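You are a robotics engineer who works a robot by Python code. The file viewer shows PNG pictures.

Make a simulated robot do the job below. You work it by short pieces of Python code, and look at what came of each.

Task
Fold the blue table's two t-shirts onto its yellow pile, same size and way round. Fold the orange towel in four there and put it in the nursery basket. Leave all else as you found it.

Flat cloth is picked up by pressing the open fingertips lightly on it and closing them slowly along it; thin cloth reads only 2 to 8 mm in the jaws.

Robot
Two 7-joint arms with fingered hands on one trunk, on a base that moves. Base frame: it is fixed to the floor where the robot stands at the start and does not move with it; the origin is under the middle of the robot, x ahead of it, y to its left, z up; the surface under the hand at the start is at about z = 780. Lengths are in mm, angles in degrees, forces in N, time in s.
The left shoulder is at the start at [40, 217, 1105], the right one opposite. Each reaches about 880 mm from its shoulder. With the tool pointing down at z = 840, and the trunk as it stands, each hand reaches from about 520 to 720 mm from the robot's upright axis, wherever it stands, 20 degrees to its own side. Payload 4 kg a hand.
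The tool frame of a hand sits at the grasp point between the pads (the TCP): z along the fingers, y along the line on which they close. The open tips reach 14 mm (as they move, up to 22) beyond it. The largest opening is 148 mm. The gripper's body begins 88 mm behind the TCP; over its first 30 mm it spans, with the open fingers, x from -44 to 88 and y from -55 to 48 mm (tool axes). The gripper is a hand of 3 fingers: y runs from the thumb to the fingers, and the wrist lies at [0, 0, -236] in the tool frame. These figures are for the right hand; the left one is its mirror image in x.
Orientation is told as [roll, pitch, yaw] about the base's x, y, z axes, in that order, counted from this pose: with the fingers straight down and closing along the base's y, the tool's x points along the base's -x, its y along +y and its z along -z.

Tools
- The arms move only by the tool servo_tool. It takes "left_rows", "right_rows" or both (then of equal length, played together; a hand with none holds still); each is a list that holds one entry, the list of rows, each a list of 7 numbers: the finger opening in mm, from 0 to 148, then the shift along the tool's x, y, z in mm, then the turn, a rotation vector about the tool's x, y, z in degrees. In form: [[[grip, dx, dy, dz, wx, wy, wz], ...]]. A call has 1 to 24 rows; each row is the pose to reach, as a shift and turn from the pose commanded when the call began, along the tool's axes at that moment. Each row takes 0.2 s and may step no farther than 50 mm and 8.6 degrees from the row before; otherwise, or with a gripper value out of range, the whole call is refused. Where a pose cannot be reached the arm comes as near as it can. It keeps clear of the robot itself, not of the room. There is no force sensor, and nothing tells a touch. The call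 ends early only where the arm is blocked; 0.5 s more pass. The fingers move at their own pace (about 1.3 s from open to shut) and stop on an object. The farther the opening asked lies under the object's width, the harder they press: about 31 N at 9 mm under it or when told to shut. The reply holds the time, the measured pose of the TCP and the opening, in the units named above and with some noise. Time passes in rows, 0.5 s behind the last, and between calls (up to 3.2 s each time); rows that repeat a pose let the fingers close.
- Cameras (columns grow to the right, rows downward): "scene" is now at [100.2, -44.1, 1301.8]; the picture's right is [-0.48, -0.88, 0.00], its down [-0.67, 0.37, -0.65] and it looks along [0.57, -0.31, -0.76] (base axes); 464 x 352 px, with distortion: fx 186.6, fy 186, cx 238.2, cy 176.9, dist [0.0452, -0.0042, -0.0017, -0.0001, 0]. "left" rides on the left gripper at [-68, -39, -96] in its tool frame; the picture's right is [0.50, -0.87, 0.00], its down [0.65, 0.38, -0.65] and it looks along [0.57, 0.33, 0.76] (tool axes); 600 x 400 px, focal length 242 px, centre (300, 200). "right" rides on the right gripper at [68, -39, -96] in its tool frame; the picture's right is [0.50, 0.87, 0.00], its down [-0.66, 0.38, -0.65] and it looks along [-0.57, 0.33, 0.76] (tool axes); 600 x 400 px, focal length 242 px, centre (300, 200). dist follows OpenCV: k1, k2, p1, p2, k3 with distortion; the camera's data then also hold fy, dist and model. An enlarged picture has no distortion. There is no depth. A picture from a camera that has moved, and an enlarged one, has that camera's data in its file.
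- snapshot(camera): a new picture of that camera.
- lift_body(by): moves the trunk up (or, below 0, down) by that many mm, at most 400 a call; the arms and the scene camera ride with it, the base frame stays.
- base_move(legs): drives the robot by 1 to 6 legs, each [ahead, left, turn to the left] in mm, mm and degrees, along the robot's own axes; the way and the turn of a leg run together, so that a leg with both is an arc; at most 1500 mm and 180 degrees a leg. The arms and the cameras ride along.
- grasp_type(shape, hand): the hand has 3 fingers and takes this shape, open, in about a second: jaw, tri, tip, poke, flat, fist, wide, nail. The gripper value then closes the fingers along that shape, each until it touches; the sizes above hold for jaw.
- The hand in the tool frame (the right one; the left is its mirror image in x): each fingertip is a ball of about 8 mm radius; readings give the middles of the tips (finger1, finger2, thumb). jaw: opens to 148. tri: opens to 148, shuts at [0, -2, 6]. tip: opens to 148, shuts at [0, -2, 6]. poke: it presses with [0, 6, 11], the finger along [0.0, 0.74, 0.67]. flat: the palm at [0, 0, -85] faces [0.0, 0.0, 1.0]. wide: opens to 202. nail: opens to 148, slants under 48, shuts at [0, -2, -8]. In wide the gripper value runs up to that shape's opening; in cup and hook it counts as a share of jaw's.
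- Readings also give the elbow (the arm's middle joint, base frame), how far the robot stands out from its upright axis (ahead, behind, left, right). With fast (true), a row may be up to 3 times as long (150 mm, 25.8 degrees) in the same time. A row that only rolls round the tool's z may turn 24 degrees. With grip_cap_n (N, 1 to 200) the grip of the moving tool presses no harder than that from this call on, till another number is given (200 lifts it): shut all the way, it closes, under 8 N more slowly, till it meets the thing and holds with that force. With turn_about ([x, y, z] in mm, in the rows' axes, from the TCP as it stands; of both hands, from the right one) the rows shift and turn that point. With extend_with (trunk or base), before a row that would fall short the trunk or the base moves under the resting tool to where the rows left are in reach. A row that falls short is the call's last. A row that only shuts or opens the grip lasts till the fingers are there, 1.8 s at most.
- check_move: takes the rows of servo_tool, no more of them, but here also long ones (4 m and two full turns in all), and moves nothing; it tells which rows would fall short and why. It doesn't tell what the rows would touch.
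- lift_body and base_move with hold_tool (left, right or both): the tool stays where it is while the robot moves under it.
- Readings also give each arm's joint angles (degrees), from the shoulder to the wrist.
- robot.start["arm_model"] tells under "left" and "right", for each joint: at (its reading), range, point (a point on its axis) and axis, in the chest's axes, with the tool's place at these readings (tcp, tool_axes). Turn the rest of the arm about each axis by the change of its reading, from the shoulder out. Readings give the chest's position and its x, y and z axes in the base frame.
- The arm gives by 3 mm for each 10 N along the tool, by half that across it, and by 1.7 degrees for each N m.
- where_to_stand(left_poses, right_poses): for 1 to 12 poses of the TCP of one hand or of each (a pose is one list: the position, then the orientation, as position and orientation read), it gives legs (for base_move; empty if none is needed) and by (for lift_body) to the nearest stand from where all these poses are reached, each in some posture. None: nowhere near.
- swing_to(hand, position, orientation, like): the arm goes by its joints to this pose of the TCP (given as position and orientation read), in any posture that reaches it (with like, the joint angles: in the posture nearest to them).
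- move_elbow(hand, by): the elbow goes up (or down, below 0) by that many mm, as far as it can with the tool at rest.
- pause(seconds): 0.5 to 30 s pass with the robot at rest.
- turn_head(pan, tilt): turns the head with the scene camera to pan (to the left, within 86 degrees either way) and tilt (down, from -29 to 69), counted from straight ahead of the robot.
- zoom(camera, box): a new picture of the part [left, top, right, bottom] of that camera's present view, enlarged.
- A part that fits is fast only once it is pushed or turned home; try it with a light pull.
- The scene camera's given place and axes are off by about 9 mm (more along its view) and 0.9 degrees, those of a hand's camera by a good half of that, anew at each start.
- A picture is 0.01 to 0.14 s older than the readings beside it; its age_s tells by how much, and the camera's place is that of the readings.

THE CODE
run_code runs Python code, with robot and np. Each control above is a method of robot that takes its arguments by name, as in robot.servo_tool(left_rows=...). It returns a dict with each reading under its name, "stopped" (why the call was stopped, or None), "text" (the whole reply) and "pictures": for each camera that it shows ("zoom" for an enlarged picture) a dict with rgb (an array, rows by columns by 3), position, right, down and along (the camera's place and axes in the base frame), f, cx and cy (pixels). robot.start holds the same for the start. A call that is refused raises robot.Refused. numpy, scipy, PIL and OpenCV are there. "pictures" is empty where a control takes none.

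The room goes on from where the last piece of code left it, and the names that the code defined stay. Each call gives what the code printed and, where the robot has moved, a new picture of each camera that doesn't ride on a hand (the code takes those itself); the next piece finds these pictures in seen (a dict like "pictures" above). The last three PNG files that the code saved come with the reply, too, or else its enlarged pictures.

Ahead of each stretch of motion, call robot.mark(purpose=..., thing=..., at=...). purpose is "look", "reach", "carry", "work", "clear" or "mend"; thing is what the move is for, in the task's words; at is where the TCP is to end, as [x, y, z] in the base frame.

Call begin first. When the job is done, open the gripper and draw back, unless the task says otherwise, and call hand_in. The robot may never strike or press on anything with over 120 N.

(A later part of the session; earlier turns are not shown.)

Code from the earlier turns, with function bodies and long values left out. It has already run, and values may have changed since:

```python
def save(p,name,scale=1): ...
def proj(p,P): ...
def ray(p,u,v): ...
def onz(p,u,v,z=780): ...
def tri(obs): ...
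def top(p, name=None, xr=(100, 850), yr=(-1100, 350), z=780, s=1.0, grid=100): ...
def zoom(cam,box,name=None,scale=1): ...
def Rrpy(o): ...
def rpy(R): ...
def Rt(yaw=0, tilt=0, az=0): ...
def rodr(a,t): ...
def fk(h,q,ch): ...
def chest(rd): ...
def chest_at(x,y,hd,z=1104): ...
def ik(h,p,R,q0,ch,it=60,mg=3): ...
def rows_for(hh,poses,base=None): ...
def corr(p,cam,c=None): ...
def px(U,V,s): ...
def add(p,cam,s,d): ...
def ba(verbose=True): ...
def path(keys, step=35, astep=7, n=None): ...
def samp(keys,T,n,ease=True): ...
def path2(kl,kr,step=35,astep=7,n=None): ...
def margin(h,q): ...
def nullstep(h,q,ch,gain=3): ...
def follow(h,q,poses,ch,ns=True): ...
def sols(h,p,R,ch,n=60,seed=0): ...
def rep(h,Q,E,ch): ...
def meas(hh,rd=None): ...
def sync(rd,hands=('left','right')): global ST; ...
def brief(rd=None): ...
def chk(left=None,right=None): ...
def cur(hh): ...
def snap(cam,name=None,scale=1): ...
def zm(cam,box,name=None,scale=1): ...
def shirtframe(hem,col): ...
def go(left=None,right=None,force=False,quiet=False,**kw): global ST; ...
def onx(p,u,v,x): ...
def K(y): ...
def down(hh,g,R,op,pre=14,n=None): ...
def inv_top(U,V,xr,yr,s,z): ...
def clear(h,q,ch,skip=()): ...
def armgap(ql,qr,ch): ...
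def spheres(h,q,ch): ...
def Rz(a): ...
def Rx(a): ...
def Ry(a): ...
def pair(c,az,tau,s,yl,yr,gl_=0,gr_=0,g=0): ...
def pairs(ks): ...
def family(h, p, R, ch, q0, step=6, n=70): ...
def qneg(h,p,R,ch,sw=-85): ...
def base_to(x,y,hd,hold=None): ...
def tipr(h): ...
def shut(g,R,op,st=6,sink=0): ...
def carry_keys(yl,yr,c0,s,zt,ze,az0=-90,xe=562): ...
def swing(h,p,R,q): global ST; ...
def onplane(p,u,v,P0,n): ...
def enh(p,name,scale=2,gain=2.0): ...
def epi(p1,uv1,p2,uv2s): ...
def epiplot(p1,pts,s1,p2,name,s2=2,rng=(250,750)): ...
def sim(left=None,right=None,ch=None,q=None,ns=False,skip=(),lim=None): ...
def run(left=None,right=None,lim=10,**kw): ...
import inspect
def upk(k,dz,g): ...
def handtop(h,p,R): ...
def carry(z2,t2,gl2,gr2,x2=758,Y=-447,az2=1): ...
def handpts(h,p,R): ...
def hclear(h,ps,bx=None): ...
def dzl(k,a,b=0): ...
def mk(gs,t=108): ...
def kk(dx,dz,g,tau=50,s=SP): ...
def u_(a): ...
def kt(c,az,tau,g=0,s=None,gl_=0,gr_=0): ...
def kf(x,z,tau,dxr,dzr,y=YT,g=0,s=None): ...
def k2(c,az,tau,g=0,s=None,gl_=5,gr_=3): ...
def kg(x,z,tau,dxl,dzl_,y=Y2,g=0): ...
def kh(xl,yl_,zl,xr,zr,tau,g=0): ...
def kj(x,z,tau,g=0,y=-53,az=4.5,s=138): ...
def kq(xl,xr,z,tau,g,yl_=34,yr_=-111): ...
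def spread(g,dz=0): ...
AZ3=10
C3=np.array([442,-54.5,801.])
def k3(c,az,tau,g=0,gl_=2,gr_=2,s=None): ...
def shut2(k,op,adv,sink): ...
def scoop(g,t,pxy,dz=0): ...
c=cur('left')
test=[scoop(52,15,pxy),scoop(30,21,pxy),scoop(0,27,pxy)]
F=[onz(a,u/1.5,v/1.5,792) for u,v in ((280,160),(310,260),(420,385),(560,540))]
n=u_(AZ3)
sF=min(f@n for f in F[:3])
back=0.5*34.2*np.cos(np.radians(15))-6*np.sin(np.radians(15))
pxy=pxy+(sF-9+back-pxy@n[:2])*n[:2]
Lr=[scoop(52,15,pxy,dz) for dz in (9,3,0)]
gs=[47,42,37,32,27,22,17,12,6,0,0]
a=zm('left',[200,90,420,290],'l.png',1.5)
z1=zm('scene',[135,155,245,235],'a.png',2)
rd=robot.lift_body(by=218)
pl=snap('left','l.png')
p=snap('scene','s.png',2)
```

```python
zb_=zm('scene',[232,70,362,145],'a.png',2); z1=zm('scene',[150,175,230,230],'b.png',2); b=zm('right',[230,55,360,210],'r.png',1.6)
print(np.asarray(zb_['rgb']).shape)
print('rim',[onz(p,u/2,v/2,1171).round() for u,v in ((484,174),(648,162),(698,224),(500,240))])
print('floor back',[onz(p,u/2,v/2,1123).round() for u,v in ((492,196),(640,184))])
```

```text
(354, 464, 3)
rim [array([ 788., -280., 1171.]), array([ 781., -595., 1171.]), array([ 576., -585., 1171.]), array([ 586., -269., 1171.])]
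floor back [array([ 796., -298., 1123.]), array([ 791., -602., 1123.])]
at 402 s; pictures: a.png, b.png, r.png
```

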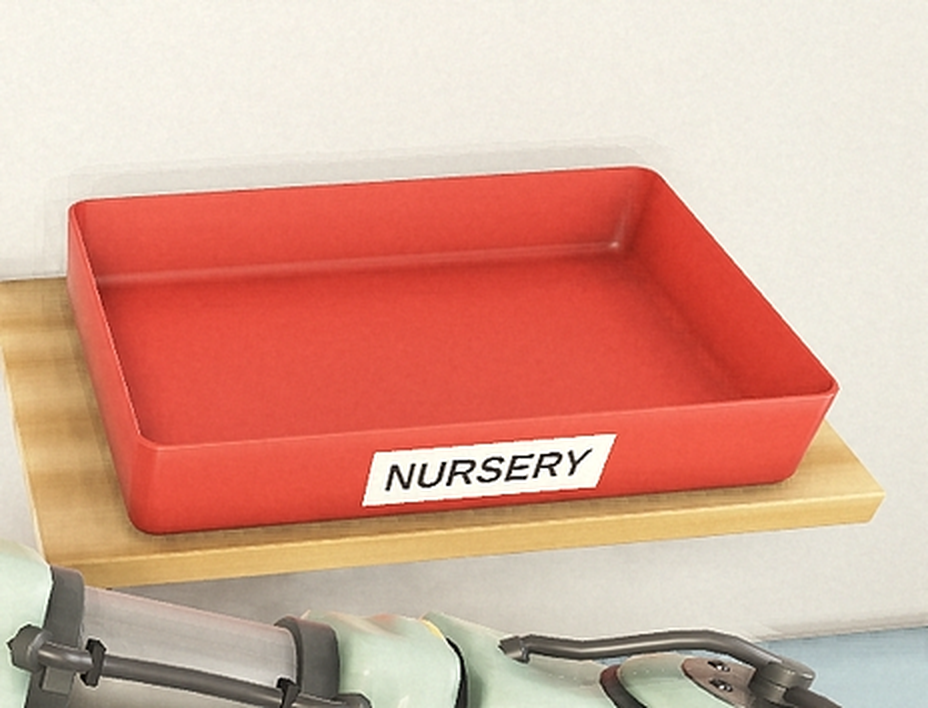

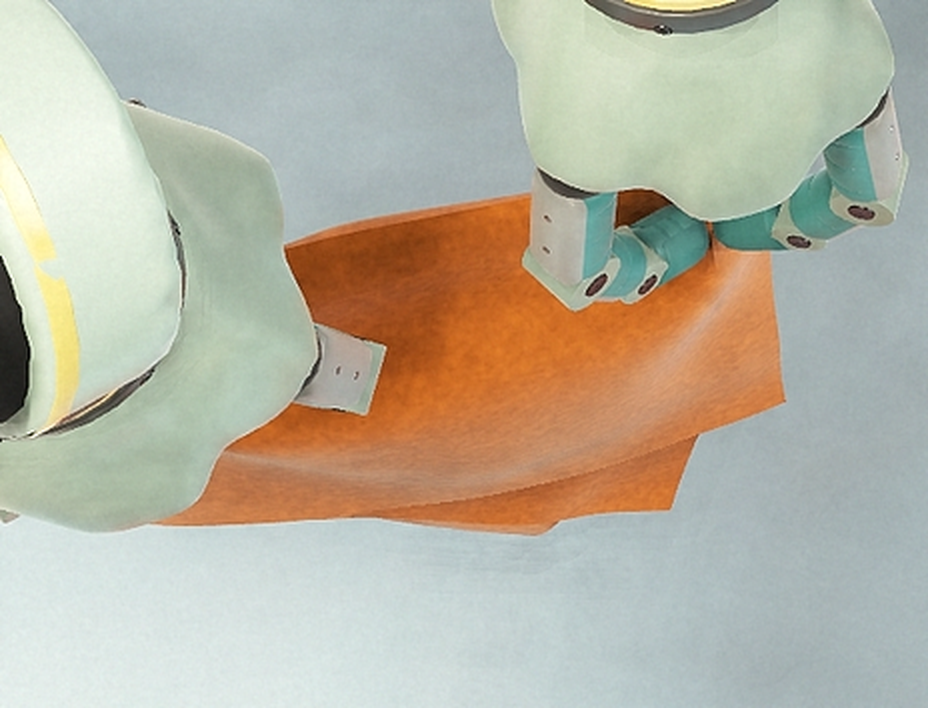

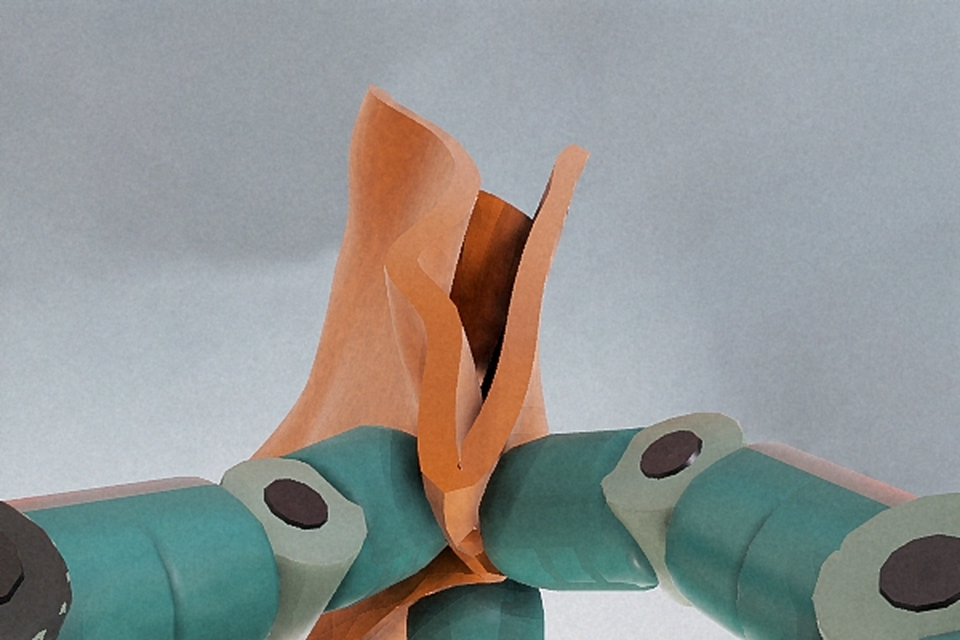

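```python
print('L1 corner',tri([(z1,785/2,402/2),(b,578/1.6,150/1.6)]))
n=u_(AZ3); P_=np.array([445,-55,1000.])
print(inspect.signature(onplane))
def onp(p,u,v,off):
    o=np.array(p['position']); d=ray(p,u,v); d=d[1] if isinstance(d,tuple) else d
    return (o+d*((P_+off*n-o)@n)/(d@n)).round()
for nm,(u,v) in dict(L1=(785,402),L2=(670,510),L2up=(697,437),L3=(545,533),L3b=(560,520),mid=(380,517),left=(160,525)).items():
    print(nm,[onp(z1,u/2,v/2,o) for o in (-10,5,20)])
for nm,(u,v) in dict(L4=(372,88),inner=(482,190)).items():
    o=np.array(b['position']); d=ray(b,u/1.6,v/1.6); d=d[1] if isinstance(d,tuple) else d
    print(nm,[(o+d*(z-o[2])/d[2]).round() for z in (960,920,900,880,860)])
for nm,(u,v) in dict(bot=(252,70),top=(318,37)).items(): print(nm,[onz(pl,u,v,z).round() for z in (930,910,890,870)])
```

```text
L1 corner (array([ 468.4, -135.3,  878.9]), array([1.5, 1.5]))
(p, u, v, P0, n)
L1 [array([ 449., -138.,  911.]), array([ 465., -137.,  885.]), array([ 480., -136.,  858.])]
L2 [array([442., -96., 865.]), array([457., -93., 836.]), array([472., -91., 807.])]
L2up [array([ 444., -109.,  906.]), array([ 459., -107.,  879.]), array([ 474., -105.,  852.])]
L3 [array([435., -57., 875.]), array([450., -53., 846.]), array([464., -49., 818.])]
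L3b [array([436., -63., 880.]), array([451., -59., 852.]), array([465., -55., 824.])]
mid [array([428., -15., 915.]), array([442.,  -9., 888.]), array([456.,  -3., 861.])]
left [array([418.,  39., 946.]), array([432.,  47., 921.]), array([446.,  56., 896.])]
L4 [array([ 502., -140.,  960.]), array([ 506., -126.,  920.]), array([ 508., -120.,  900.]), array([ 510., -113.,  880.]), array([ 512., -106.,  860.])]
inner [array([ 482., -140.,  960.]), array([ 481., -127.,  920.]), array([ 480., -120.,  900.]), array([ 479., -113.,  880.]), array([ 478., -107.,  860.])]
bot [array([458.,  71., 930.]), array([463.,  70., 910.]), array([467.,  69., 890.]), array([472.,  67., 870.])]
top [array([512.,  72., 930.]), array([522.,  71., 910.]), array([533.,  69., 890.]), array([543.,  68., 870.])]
at 402 s; pictures: none, as the robot has not moved
```

```python
def kroll(PL,phi,phl,tl,tr,az=AZ3,s=137,gr=0,ex=5):
    PL=np.array(PL,float); B=Rz(az)
    return ((PL,B@Rx(phl)@Ry(-tl)@Rt(90),0),(PL+B@Rx(phi)@np.array([0,-s,0.]),B@Rx(phi+ex)@Ry(-tr)@Rt(90),gr))
ks=[(cur('left'),cur('right')),kroll((442,5,1075),24,14,20,10,ex=3),kroll((450,-10,1135),52,30,13,10,ex=2)]
L,R_=path2(*pairs(ks),astep=6.5); print(len(L)); print(sim(L,R_)); print(sim(L,R_,ns=True)); print(chk(L,R_))
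```

```text
9
  left err 0 minmargin [ 71.  46.  47.   5.  11.  15. 155.] elbow z 1184..1375 y 144..261 maxdq 10 clear (191, 'shelf', 5) row 8 / 9
  right err 0 minmargin [106.  29.  74.  44.  61.  44.  57.] elbow z 1067..1178 y -447..-408 maxdq 5 clear (38, 'shelf', 7) row 3 / 9
  gap (38, 5, 5) row 0
{'left': array([  99.,   23., -100.,  115.,  153., -149.,  -13.]), 'right': array([  40.,   11.,  -43.,   94.,  103.,  -91., -115.])}
  left err 0 minmargin [ 66.  45.  40.   5.  19.  19. 149.] elbow z 1189..1404 y 138..261 maxdq 9 clear (191, 'shelf', 5) row 8 / 9
  right err 0 minmargin [104.  29.  72.  44.  58.  46.  52.] elbow z 1114..1185 y -482..-410 maxdq 6 clear (38, 'shelf', 7) row 3 / 9
  gap (38, 5, 5) row 0
{'left': array([ 104.,   22., -107.,  115.,  145., -136.,  -23.]), 'right': array([  50.,   19.,  -60.,   94.,  106.,  -71., -120.])}
every row is in reach
at 402 s; pictures: scene
```

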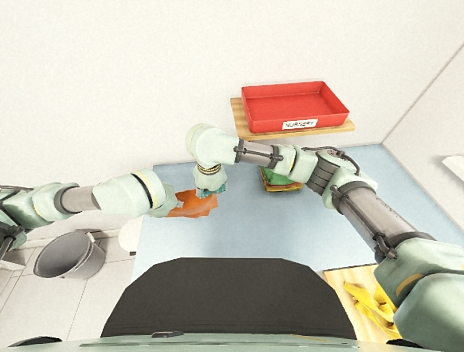

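```python
robot.mark(purpose='mend',thing='orange towel',at=[450,-10,1135])
run(L,R_,lim=12)
pr=snap('right','r.png'); pl=snap('left','l.png'); p=snap('scene','s.png',2)
```

```text
left err 0 minmargin [ 71.  46.  47.   5.  11.  15. 155.] elbow z 1184..1375 y 144..261 maxdq 10 clear (191, 'shelf', 5) row 8 / 9
  right err 0 minmargin [106.  29.  74.  44.  61.  44.  57.] elbow z 1067..1178 y -447..-408 maxdq 5 clear (38, 'shelf', 7) row 3 / 9
  gap (38, 5, 5) row 0
left [ 448.   -11.3 1136.6] d [-2.  -1.3  1.6] ang 0.3 grip 22.1 q [106, 22, -108, 116, 145, -134, -24] elb [426.0, 136.0, 1412.0] tips [[-8.5, 4.8, 1.6], [8.6, 3.4, 1.2], [-0.5, -14.6, 4.4]]
right [ 464.7  -93.9 1028.1] d [ 0.1 -0.8  1.1] ang 0.5 grip 20.6 q [41, 12, -44, 95, 104, -90, -114] elb [242.0, -441.0, 1068.0] tips [[7.5, 2.8, 1.0], [-9.6, 5.2, 1.4], [0.6, -11.1, 2.2]]
t 404.8 base [-2.3, -128.4, -9.6] chest z 1326.9 stopped None
tips 19.6 17.4
at 406 s; pictures: scene, r.png, l.png, s.png
```

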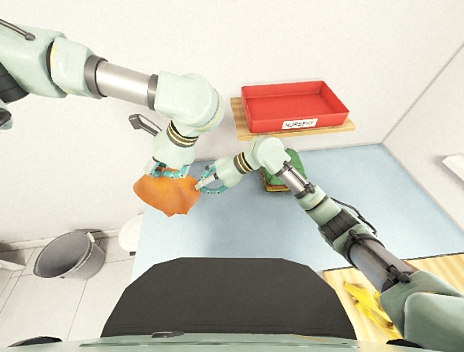

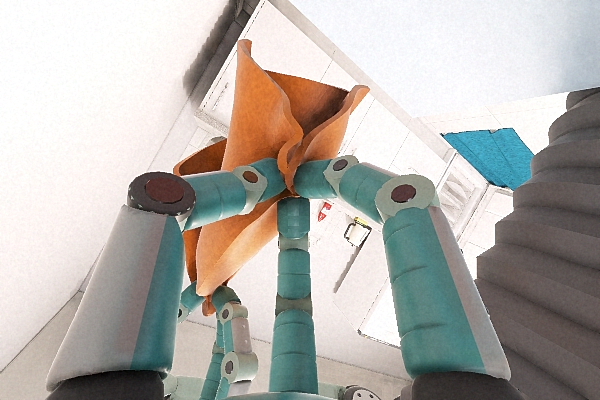

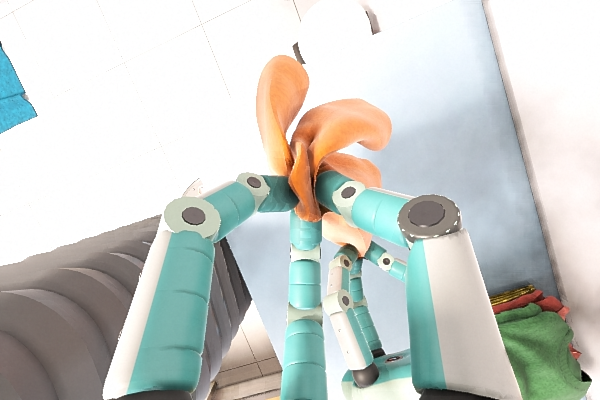

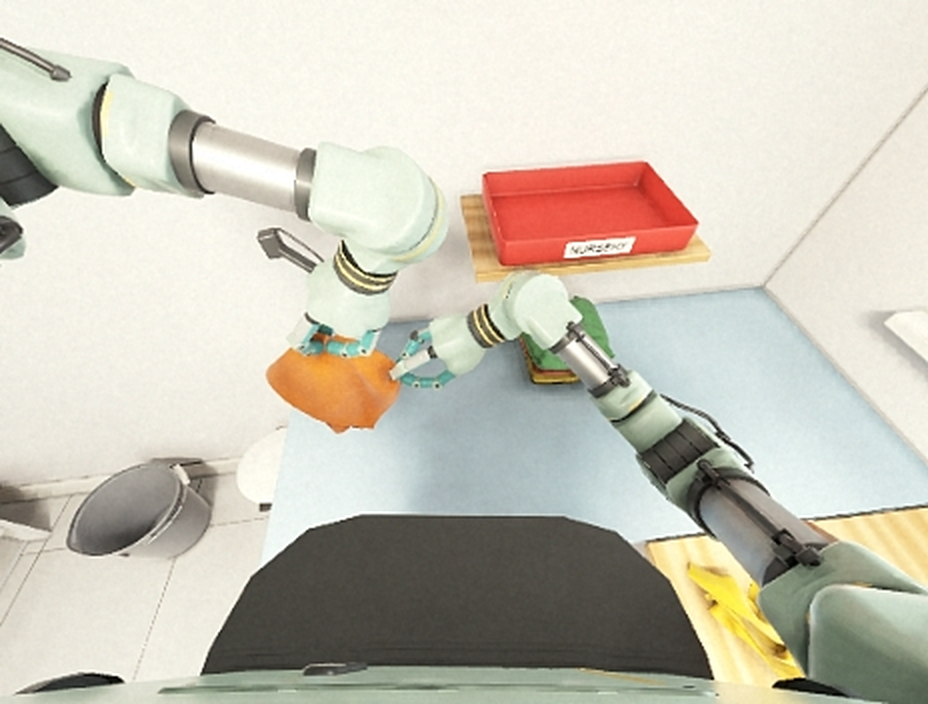

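```python
z1=zm('scene',[125,155,215,225],'a.png',2); b=zm('right',[160,25,390,310],'r.png',1.6); a=zm('left',[240,40,410,270],'l.png',1.6)
```

```text
at 406 s; pictures: a.png, r.png, l.png
```

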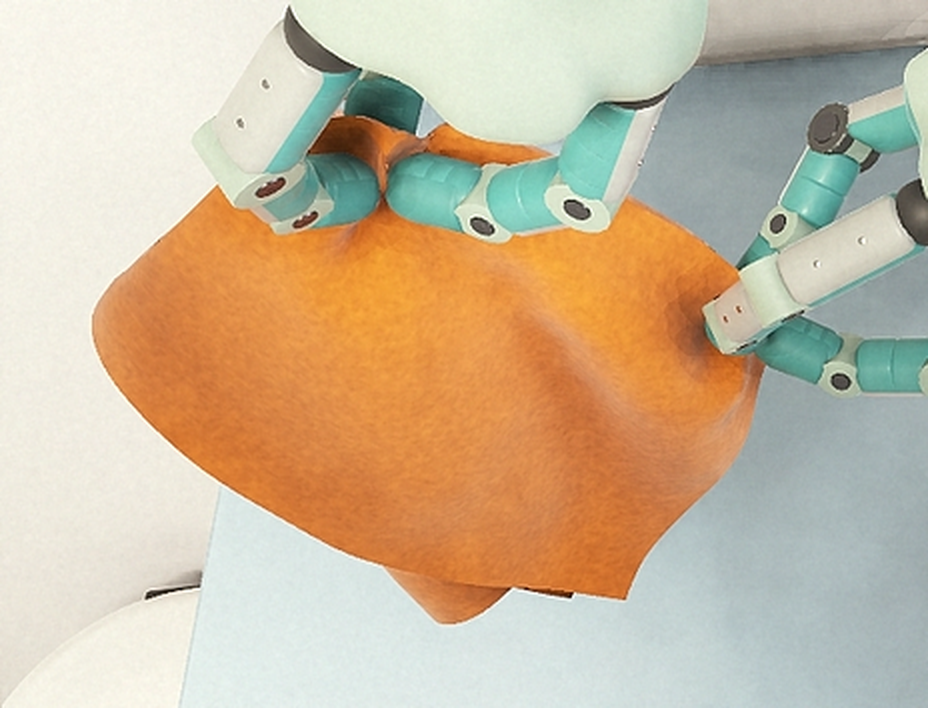

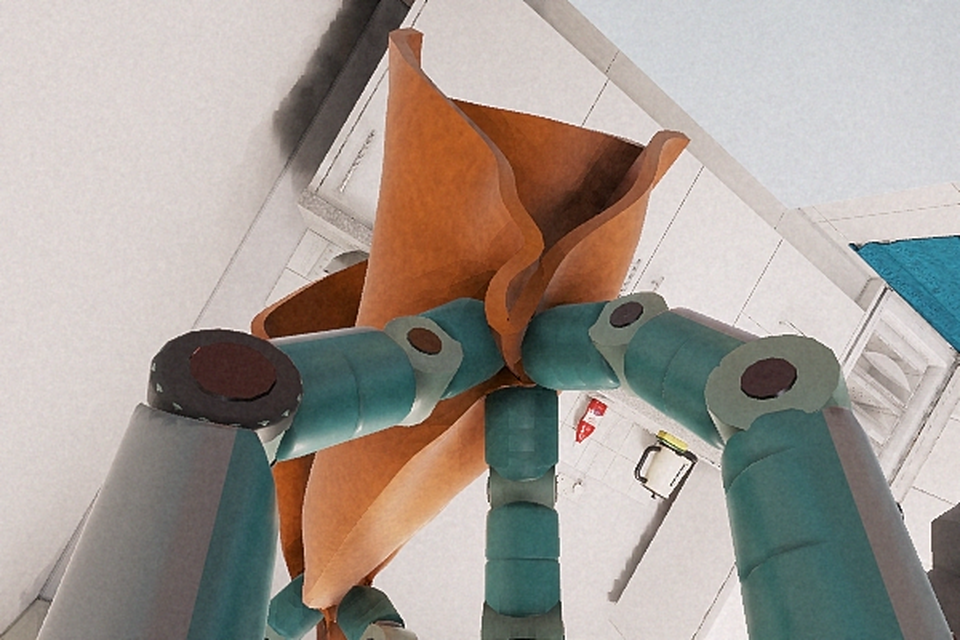

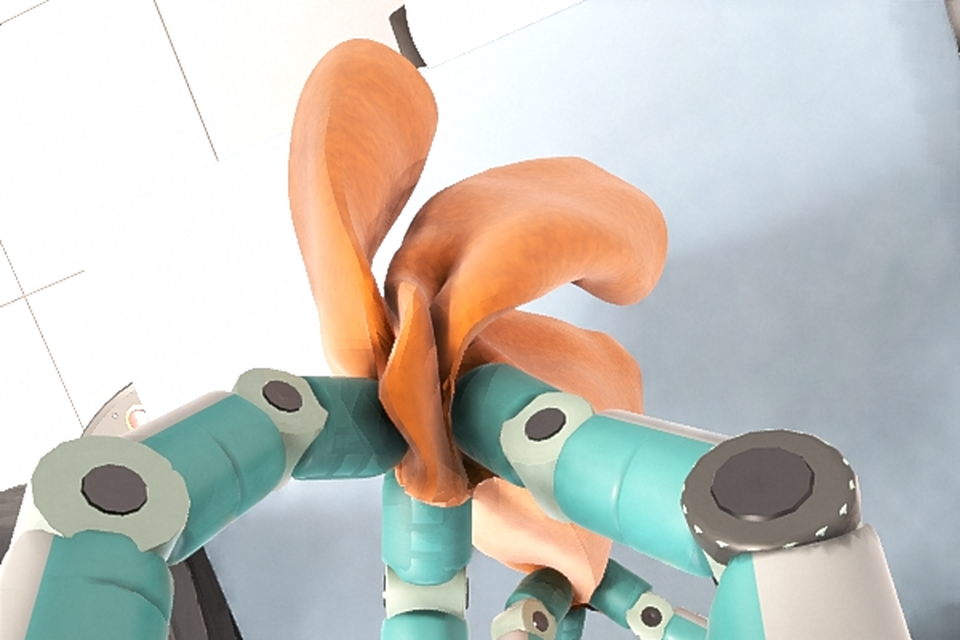

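```python
ks=[(cur('left'),cur('right')),kroll((445,5,1135),15,5,15,13,ex=5),kroll((435,30,1130),-22,-18,16,16,ex=18),kroll((425,45,1125),-45,-30,16,18,ex=45)]
L,R_=path2(*pairs(ks),astep=7.8); print(len(L),ks[-1][1][0])
pL,RLx,_=L[-1]; pR,RRx,_=R_[-1]
kl=[L[-1],(pL+[0,2,2],RLx,26),(pL+[-2,22,16],RLx,46),(np.array([415,150,1090.]),Rt(106,14,-60),48),(np.array([410,185,990.]),Rt(108,10,-70),48)]
kr=[R_[-1],(pR+[0,0,0],RRx,0),(pR+[-3,2,0],Rt(92,18,10),0),(np.array([415,-42,1222.]),Rt(48,18,5),0),(np.array([400,-38,1222.]),Rt(8,18,0),0)]
La,Ra=path2(kl,kr,astep=7.8); print(len(La))
print(sim(L+La,R_+Ra)); print(sim(L+La,R_+Ra,ns=True)); print(chk(L+La,R_+Ra))
```

```text
11 [ 441.82192914  -50.40190092 1221.87362902]
15
  left err 11 minmargin [66. 47. 42.  4. 21. 30. 86.] elbow z 1277..1402 y 150..425 maxdq 12 clear (194, 'shelf', 5) row 0 / 26
  right err 0 minmargin [54. 15. 55. 39. 37. 39. 61.] elbow z 1079..1486 y -460..-314 maxdq 8 clear (34, 'shelf', 7) row 2 / 26
  gap (44, 5, 5) row 6
{'left': array([ 49.,  81., -66., 124., 102., -83., -86.]), 'right': array([116.,  -8., -92., 101., 127., -98.,  32.])}
  left err 11 minmargin [65. 47. 40.  4. 22. 32. 86.] elbow z 1277..1407 y 149..425 maxdq 9 clear (194, 'shelf', 5) row 0 / 26
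  right err 0 minmargin [56. 15. 56. 39. 37. 55. 61.] elbow z 1084..1472 y -473..-316 maxdq 9 clear (34, 'shelf', 7) row 2 / 26
  gap (44, 5, 5) row 6
{'left': array([ 48.,  81., -65., 124., 102., -84., -86.]), 'right': array([ 113.,   -8.,  -89.,  101.,  127., -104.,   35.])}
every row is in reach
at 406 s; pictures: scene
```

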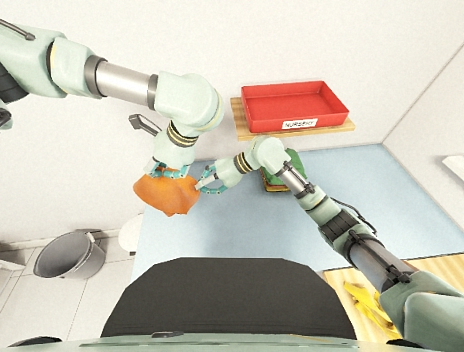

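```python
ks=[(cur('left'),cur('right')),kroll((448,5,1133),15,8,12,13,ex=5),kroll((440,30,1128),-22,-10,10,16,ex=18),kroll((430,45,1125),-45,-20,10,18,ex=45)]
L,R_=path2(*pairs(ks),astep=7.8)
pL,RLx,_=L[-1]; pR,RRx,_=R_[-1]
kl=[L[-1],(pL+[0,2,2],RLx,26),(pL+[-2,22,16],RLx,46),(np.array([425,150,1090.]),Rt(106,10,-60),48),(np.array([420,185,990.]),Rt(108,8,-70),48)]
kr=[R_[-1],(pR+[0,0,0],RRx,0),(pR+[-3,2,0],Rt(92,18,10),0),(np.array([417,-42,1222.]),Rt(48,18,5),0),(np.array([402,-38,1222.]),Rt(8,18,0),0)]
La,Ra=path2(kl,kr,astep=7.8)
robot.mark(purpose='mend',thing='orange towel',at=[402,-38,1222])
run(L+La,R_+Ra,lim=12)
pr=snap('right','r.png'); pl=snap('left','l.png'); p=snap('scene','s.png',2)
```

```text
left err 0 minmargin [66. 47. 41.  7. 21. 30. 88.] elbow z 1273..1402 y 149..417 maxdq 7 clear (194, 'shelf', 5) row 0 / 26
  right err 0 minmargin [54. 15. 55. 40. 37. 39. 61.] elbow z 1079..1485 y -459..-315 maxdq 8 clear (32, 'shelf', 7) row 2 / 26
  gap (37, 5, 5) row 7
left [418.6 184.2 992.4] d [-1.4 -0.8  2.4] ang 0.3 grip 46.4 q [53, 79, -68, 123, 104, -87, -84] elb [216.0, 415.0, 1278.0] tips [[-27.9, 15.4, 5.6], [28.1, 17.2, 6.2], [0.1, -31.5, 6.0]]
right [ 400.9  -39.3 1222.5] d [-1.1 -1.3  0.5] ang 0.2 grip 19.9 q [117, -8, -92, 102, 127, -98, 32] elb [329.0, -319.0, 1489.0] tips [[10.5, -0.1, 0.6], [-6.3, 6.7, 0.7], [0.6, -11.1, 2.2]]
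t 413.3 base [-2.3, -128.4, -9.6] chest z 1327.3 stopped None
tips 55.6 17.4
at 415 s; pictures: scene, r.png, l.png, s.png
```

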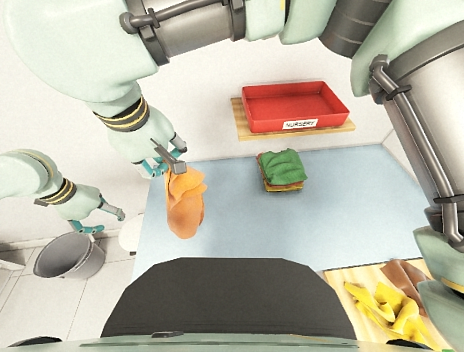

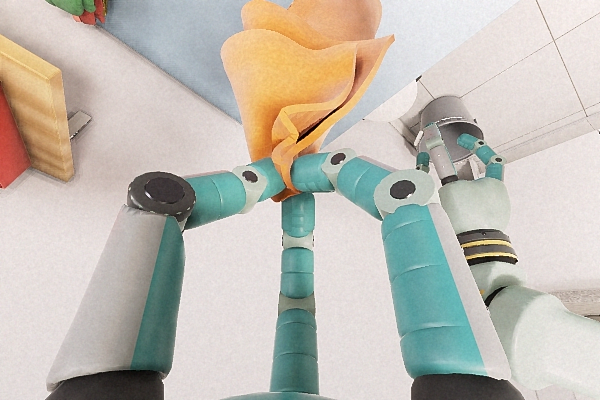

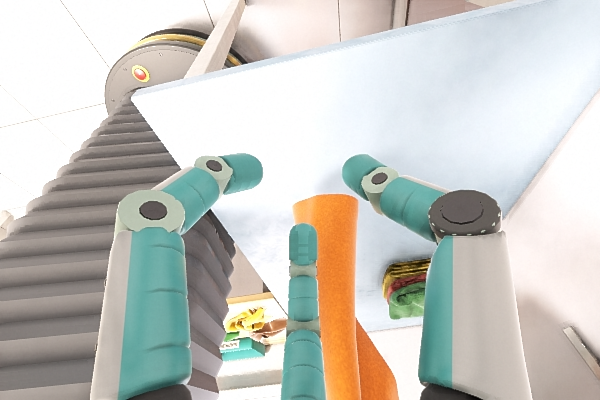

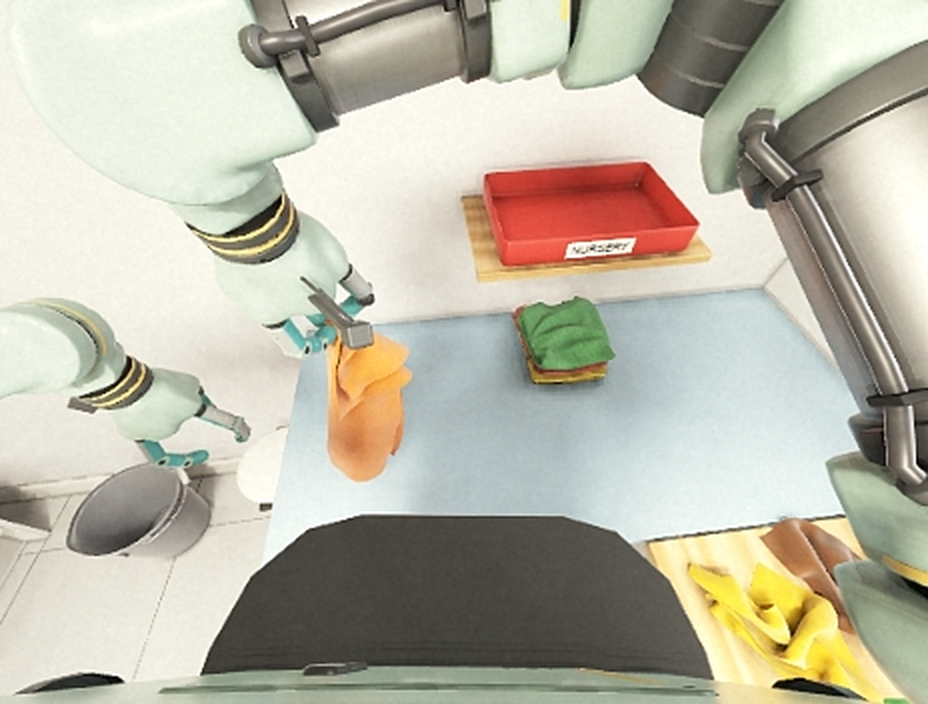

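```python
z1=zm('scene',[140,150,235,250],'a.png',2); b=zm('right',[200,0,420,210],'r.png',1.6); a=zm('left',[250,180,440,400],'l.png',1.6)
```

```text
at 418 s; pictures: a.png, r.png, l.png
```

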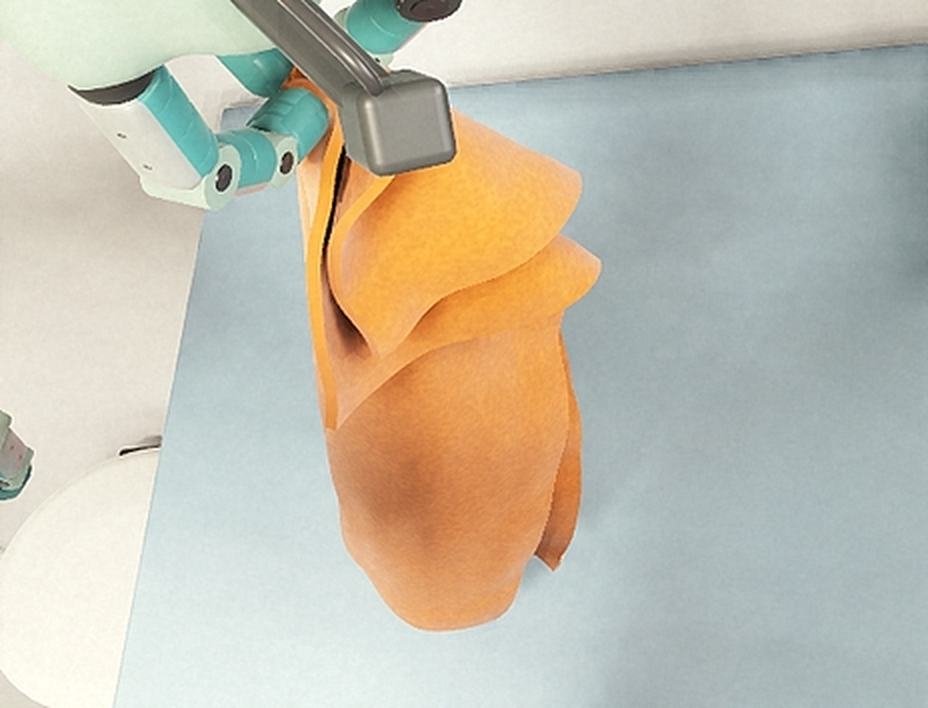

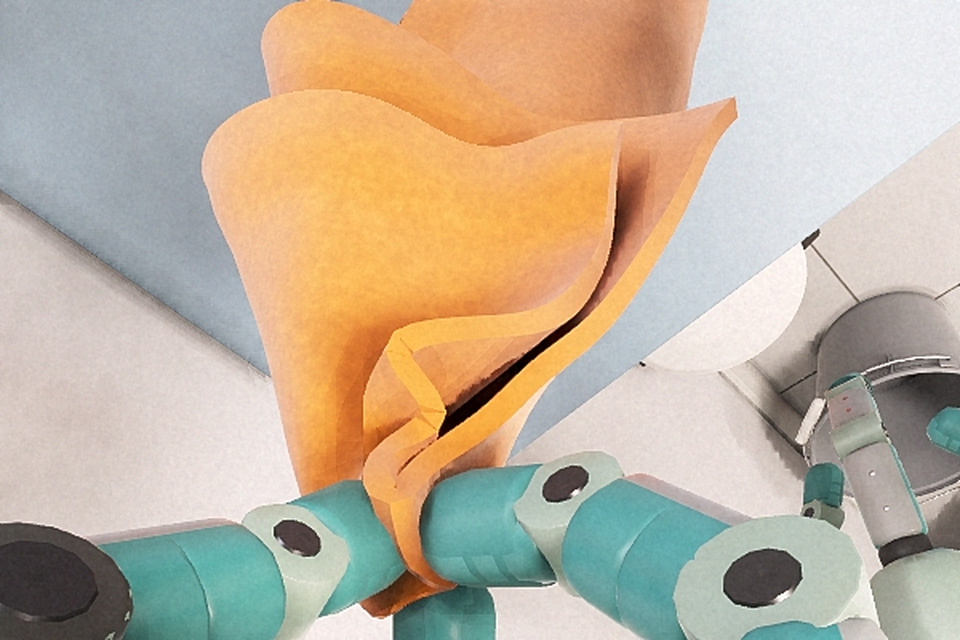

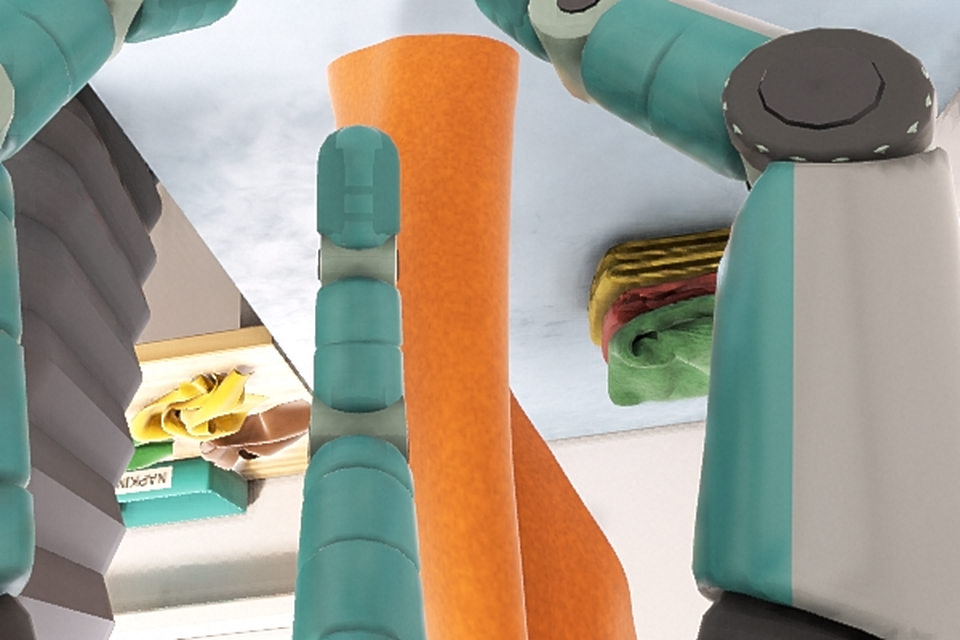

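```python
print(tri([(z1,331/2,431/2),(b,736/1.6,101/1.6)]),tri([(z1,378/2,356/2),(b,620/1.6,122/1.6)]))
print('lobes',tri([(z1,582/2,183/2),(b,203/1.6,160/1.6)]),tri([(z1,601/2,265/2),(b,262/1.6,45/1.6)]))
for z in (1080,1095,1110): print(z,onz(z1,331/2,431/2,z).round(),onz(b,736/1.6,101/1.6,z).round(),'| K2',onz(z1,378/2,356/2,z).round(),onz(b,620/1.6,122/1.6,z).round())
print('bottom',tri([(z1,440/2,630/2),(a,345/1.6,58/1.6)]))
print(z1['position'],b['position'])
```

```text
(array([ 353.5,  -19.2, 1093.2]), array([0.5, 0.5])) (array([ 366.2,  -41.3, 1117.4]), array([0.1, 0.1]))
lobes (array([ 453.2, -112.9, 1092.3]), array([0.6, 0.6])) (array([ 435.1, -115.4, 1058.6]), array([0.3, 0.3]))
1080 [ 361.  -16. 1080.] [ 356.  -14. 1080.] | K2 [ 391.  -31. 1080.] [ 377.  -32. 1080.]
1095 [ 352.  -20. 1095.] [ 353.  -19. 1095.] | K2 [ 381.  -35. 1095.] [ 373.  -36. 1095.]
1110 [ 344.  -25. 1110.] [ 350.  -24. 1110.] | K2 [ 371.  -39. 1110.] [ 368.  -39. 1110.]
bottom (array([3.888e+02, 7.000e-01, 8.168e+02]), array([3.5, 3.5]))
[ 108.32039966 -150.59255907 1514.31926027] [ 313.08435417  -85.29922473 1293.75358484]
at 418 s; pictures: none, as the robot has not moved
```

```python
K1=np.array([353.5,-19.2,1093.]); ea=np.array([82,-96,-34.]); ea/=np.linalg.norm(ea); eb=np.array([47,-20,129.]); eb/=np.linalg.norm(eb)
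G1_=K1+13*ea+13*eb
for yaw,t,az in ((180,60,-62),(180,50,-62),(60,60,-62),(170,60,-72)):
    Rg=Rt(yaw,t,az); pre=G1_-70*Rg[:,2]
    kl=[cur('left'),((cur('left')[0]+pre)/2+[0,15,15],Rt((108+yaw)/2,(8+t)/2,az),44),(pre,Rg,42)]
    L=path(kl,astep=7.8)+[(G1_-35*Rg[:,2],Rg,42),(G1_,Rg,42)]
    print(yaw,t,az,len(L),sim(L,None),chk(L,None)[:260])
```

```text
left err 45 minmargin [90. 49. 79.  3. 27. 79. 84.] elbow z 1243..1352 y 422..448 maxdq 43 clear (266, 'table', 7) row 14 / 15
  gap (59, 5, 6) row 14
180 60 -62 15 {'left': array([ 27.,  78., -53., 141.,  69., -24., -18.]), 'right': array([117.,  -8., -92., 102., 127., -98.,  32.])} left hand would fall short: row 10, 11, 12, 13, 14, 15 (row 10: joint 4 at its end (1 is at the shoulder); short by 22.0 mm and 7.0 degrees; the last pose is in reach with the trunk moved by -400.0 mm; with extend_with the robot looks for a place from which th
  left err 53 minmargin [105.  56.  79.   3.  50.  78.  91.] elbow z 1240..1328 y 408..444 maxdq 14 clear (262, 'shelf', 6) row 13 / 14
  gap (44, 5, 6) row 12
180 50 -62 14 {'left': array([ 41.,  73., -55., 141.,  86., -47., -10.]), 'right': array([117.,  -8., -92., 102., 127., -98.,  32.])} left hand would fall short: row 8, 9, 10, 11, 12, 13, 14 (row 8: joint 4 at its end (1 is at the shoulder); short by 10.0 mm and 3.0 degrees; the last pose is in reach with the trunk moved by -400.0 mm; with extend_with the robot looks for a place from which t
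  left err 56 minmargin [40. 47.  3.  3. 45. 79.  3.] elbow z 1278..1355 y 422..450 maxdq 60 clear (267, 'shelf', 6) row 12 / 13
  gap (59, 5, 6) row 12
60 60 -62 13 {'left': array([  60.,   80.,  -90.,  141.,   53.,  -16., -125.]), 'right': array([117.,  -8., -92., 102., 127., -98.,  32.])} left hand would fall short: row 7, 8, 9, 10, 11, 12, 13 (row 7: joint 4 at its end (1 is at the shoulder); short by 8.0 mm and 2.0 degrees; the last pose is in reach with the trunk moved by -400.0 mm; with extend_with the robot looks for a place from which the
  left err 22 minmargin [100.  52.  79.   3.  30.  78.  90.] elbow z 1253..1338 y 422..447 maxdq 29 clear (272, 'shelf', 6) row 13 / 14
  gap (51, 5, 6) row 13
170 60 -72 14 {'left': array([ 36.,  78., -59., 141.,  82., -27., -30.]), 'right': array([117.,  -8., -92., 102., 127., -98.,  32.])} left hand would fall short: row 12, 13, 14 (row 12: joint 4 at its end (1 is at the shoulder); short by 14.0 mm and 4.0 degrees; the last pose is in reach with the trunk moved by -250.0 mm; with extend_with the robot looks for a place from which the rows are i
at 418 s; pictures: scene
```

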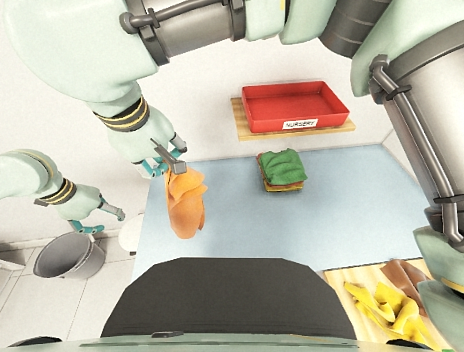

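```python
pR0=cur('right')[0]; pR1=np.array([505,-100,1172.]); dY=-18
Tm=lambda x: pR1+Rz(dY)@(x-pR0)
G1n=Tm(G1_); AZ1=-76; Rg=Rt(164,60,AZ1); pre=G1n-75*Rg[:,2]; print(G1n.round(),pre.round())
kl=[cur('left'),(np.array([432,130,1030.]),Rt(135,33,-73),44),(pre,Rg,42)]
kr=[cur('right'),((pR0+pR1)/2+[0,0,10],Rt(8+dY/2,18,0),0),(pR1,Rz(dY)@cur('right')[1],0)]
L,R_=path2(kl,kr,astep=7.6); print(len(L))
ext=[(G1n-35*Rg[:,2],Rg,42),(G1n,Rg,42)]
print(sim(L+ext,R_+[R_[-1]]*2)); print(chk(L+ext,R_+[R_[-1]]*2))
robot.mark(purpose='reach',thing='orange towel',at=G1n.round().tolist())
run(L,R_,lim=12)
pr=snap('right','r.png'); pl=snap('left','l.png'); p=snap('scene','s.png',2)
```

```text
[ 473.  -82. 1052.] [ 457.  -19. 1089.]
12
  left err 0 minmargin [114.  63.  77.  21.  45.  79.  88.] elbow z 1201..1292 y 358..432 maxdq 11 clear (171, 'shelf', 6) row 13 / 14
  right err 0 minmargin [ 54.  16.  46.  43.  38.  66. 141.] elbow z 1439..1485 y -344..-318 maxdq 2 clear (141, 'shelf', 5) row 11 / 14
  gap (52, 5, 6) row 13
{'left': array([ 50.,  60., -70., 119.,  92., -32., -43.]), 'right': array([ 109.,   -4., -101.,   87.,  121.,  -98.,   31.])}
every row is in reach
  left err 0 minmargin [114.  63.  79.  21.  45.  79.  88.] elbow z 1243..1292 y 402..432 maxdq 7 clear (229, 'shelf', 6) row 11 / 12
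  right err 0 minmargin [ 54.  16.  46.  43.  38.  66. 141.] elbow z 1439..1485 y -344..-318 maxdq 2 clear (141, 'shelf', 5) row 11 / 12
  gap (64, 5, 5) row 11
left [ 455.7  -19.8 1091.3] d [-1.7 -0.9  2.1] ang 0.3 grip 42.2 q [49, 73, -66, 125, 111, -32, -58] elb [237.0, 400.0, 1251.0] tips [[-24.7, 13.8, 6.8], [24.2, 14.0, 5.8], [0.0, -29.9, 5.8]]
right [ 504.  -101.5 1172.1] d [-1.  -1.5  0.1] ang 0.2 grip 19.7 q [109, -4, -100, 88, 121, -98, 32] elb [350.0, -347.0, 1441.0] tips [[10.4, 0.0, 1.9], [-4.8, 6.0, 0.4], [0.6, -11.1, 2.2]]
t 420.9 base [-2.3, -128.4, -9.6] chest z 1327.5 stopped None
tips 49.7 16.4
at 422 s; pictures: scene, r.png, l.png, s.png
```

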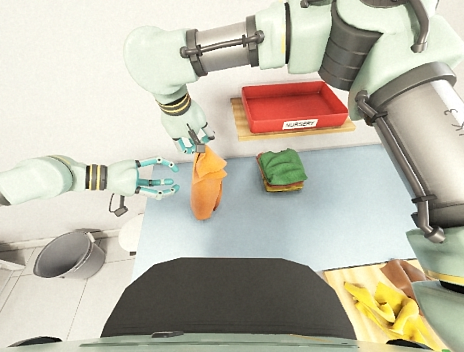

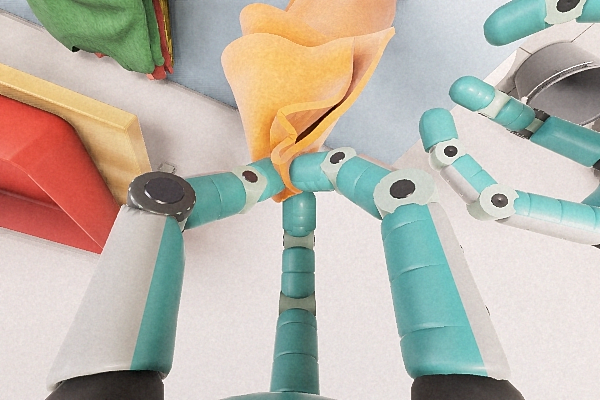

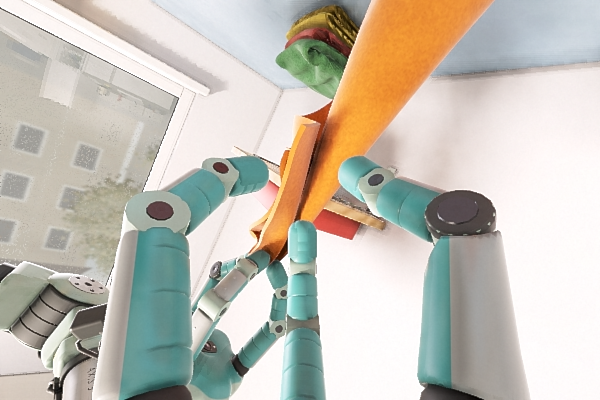

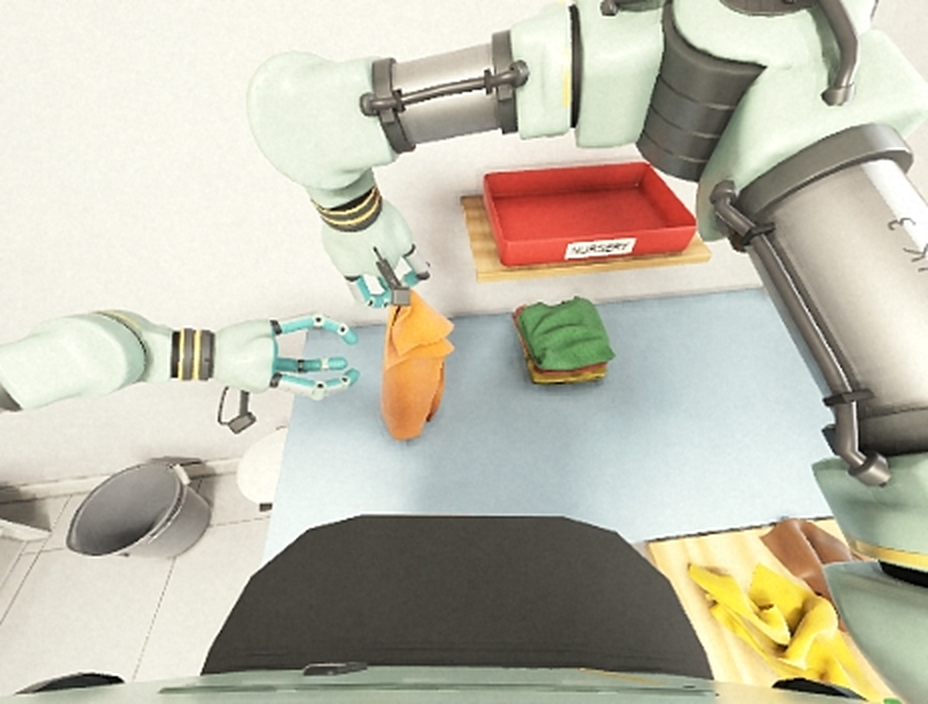

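```python
a=zm('left',[235,85,375,270],'l.png',1.7); b=zm('right',[210,0,420,200],'r.png',1.6); z1=zm('scene',[165,140,240,205],'a.png',2)
```

```text
at 422 s; pictures: l.png, r.png, a.png
```

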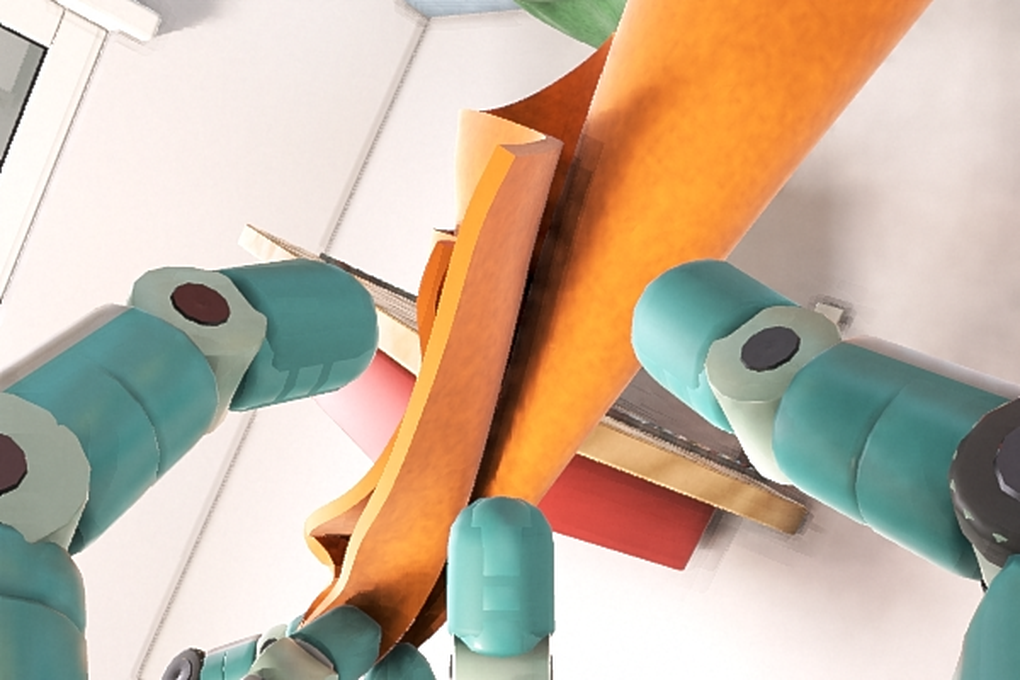

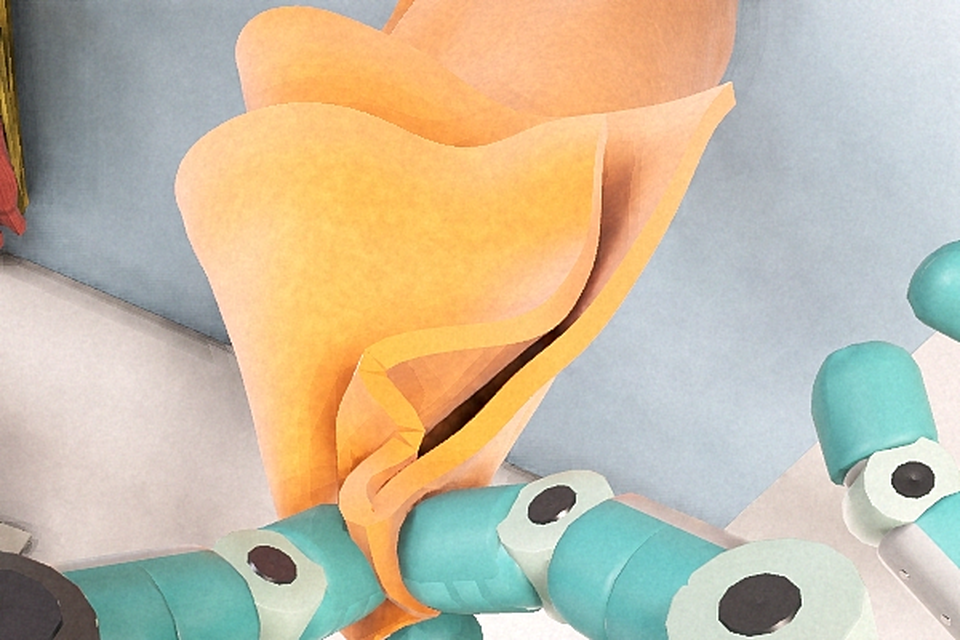

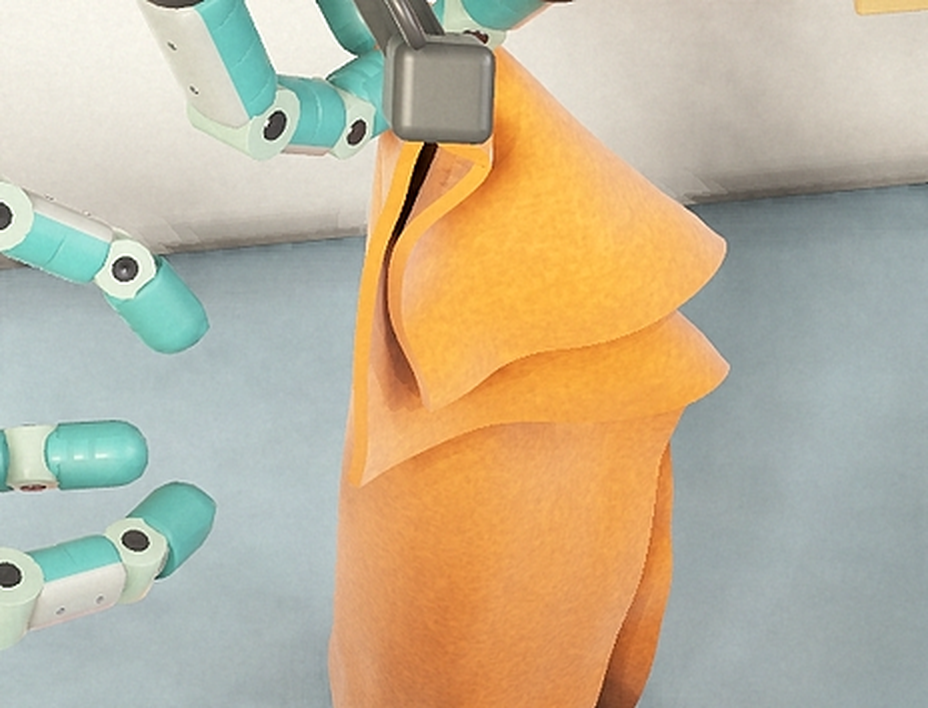

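```python
brief()
```

```text
left [ 455.7  -19.8 1091.3] d [-1.7 -0.9  2.1] ang 0.3 grip 42.2 q [49, 73, -66, 125, 111, -32, -58] elb [237.0, 400.0, 1251.0] tips [[-24.7, 13.8, 6.8], [24.2, 14.0, 5.8], [0.0, -29.9, 5.8]]
right [ 504.  -101.5 1172.1] d [-1.  -1.5  0.1] ang 0.2 grip 19.7 q [109, -4, -100, 88, 121, -98, 32] elb [350.0, -347.0, 1441.0] tips [[10.4, 0.0, 1.9], [-4.8, 6.0, 0.4], [0.6, -11.1, 2.2]]
t 420.9 base [-2.3, -128.4, -9.6] chest z 1327.5 stopped None
at 422 s; pictures: none, as the robot has not moved
```

```python
a=snap('left','a.png',1.7)
b=snap('right','b.png',1.7)
s=snap('scene','s.png',2.2)
```

```text
at 422 s; pictures: a.png, b.png, s.png
```

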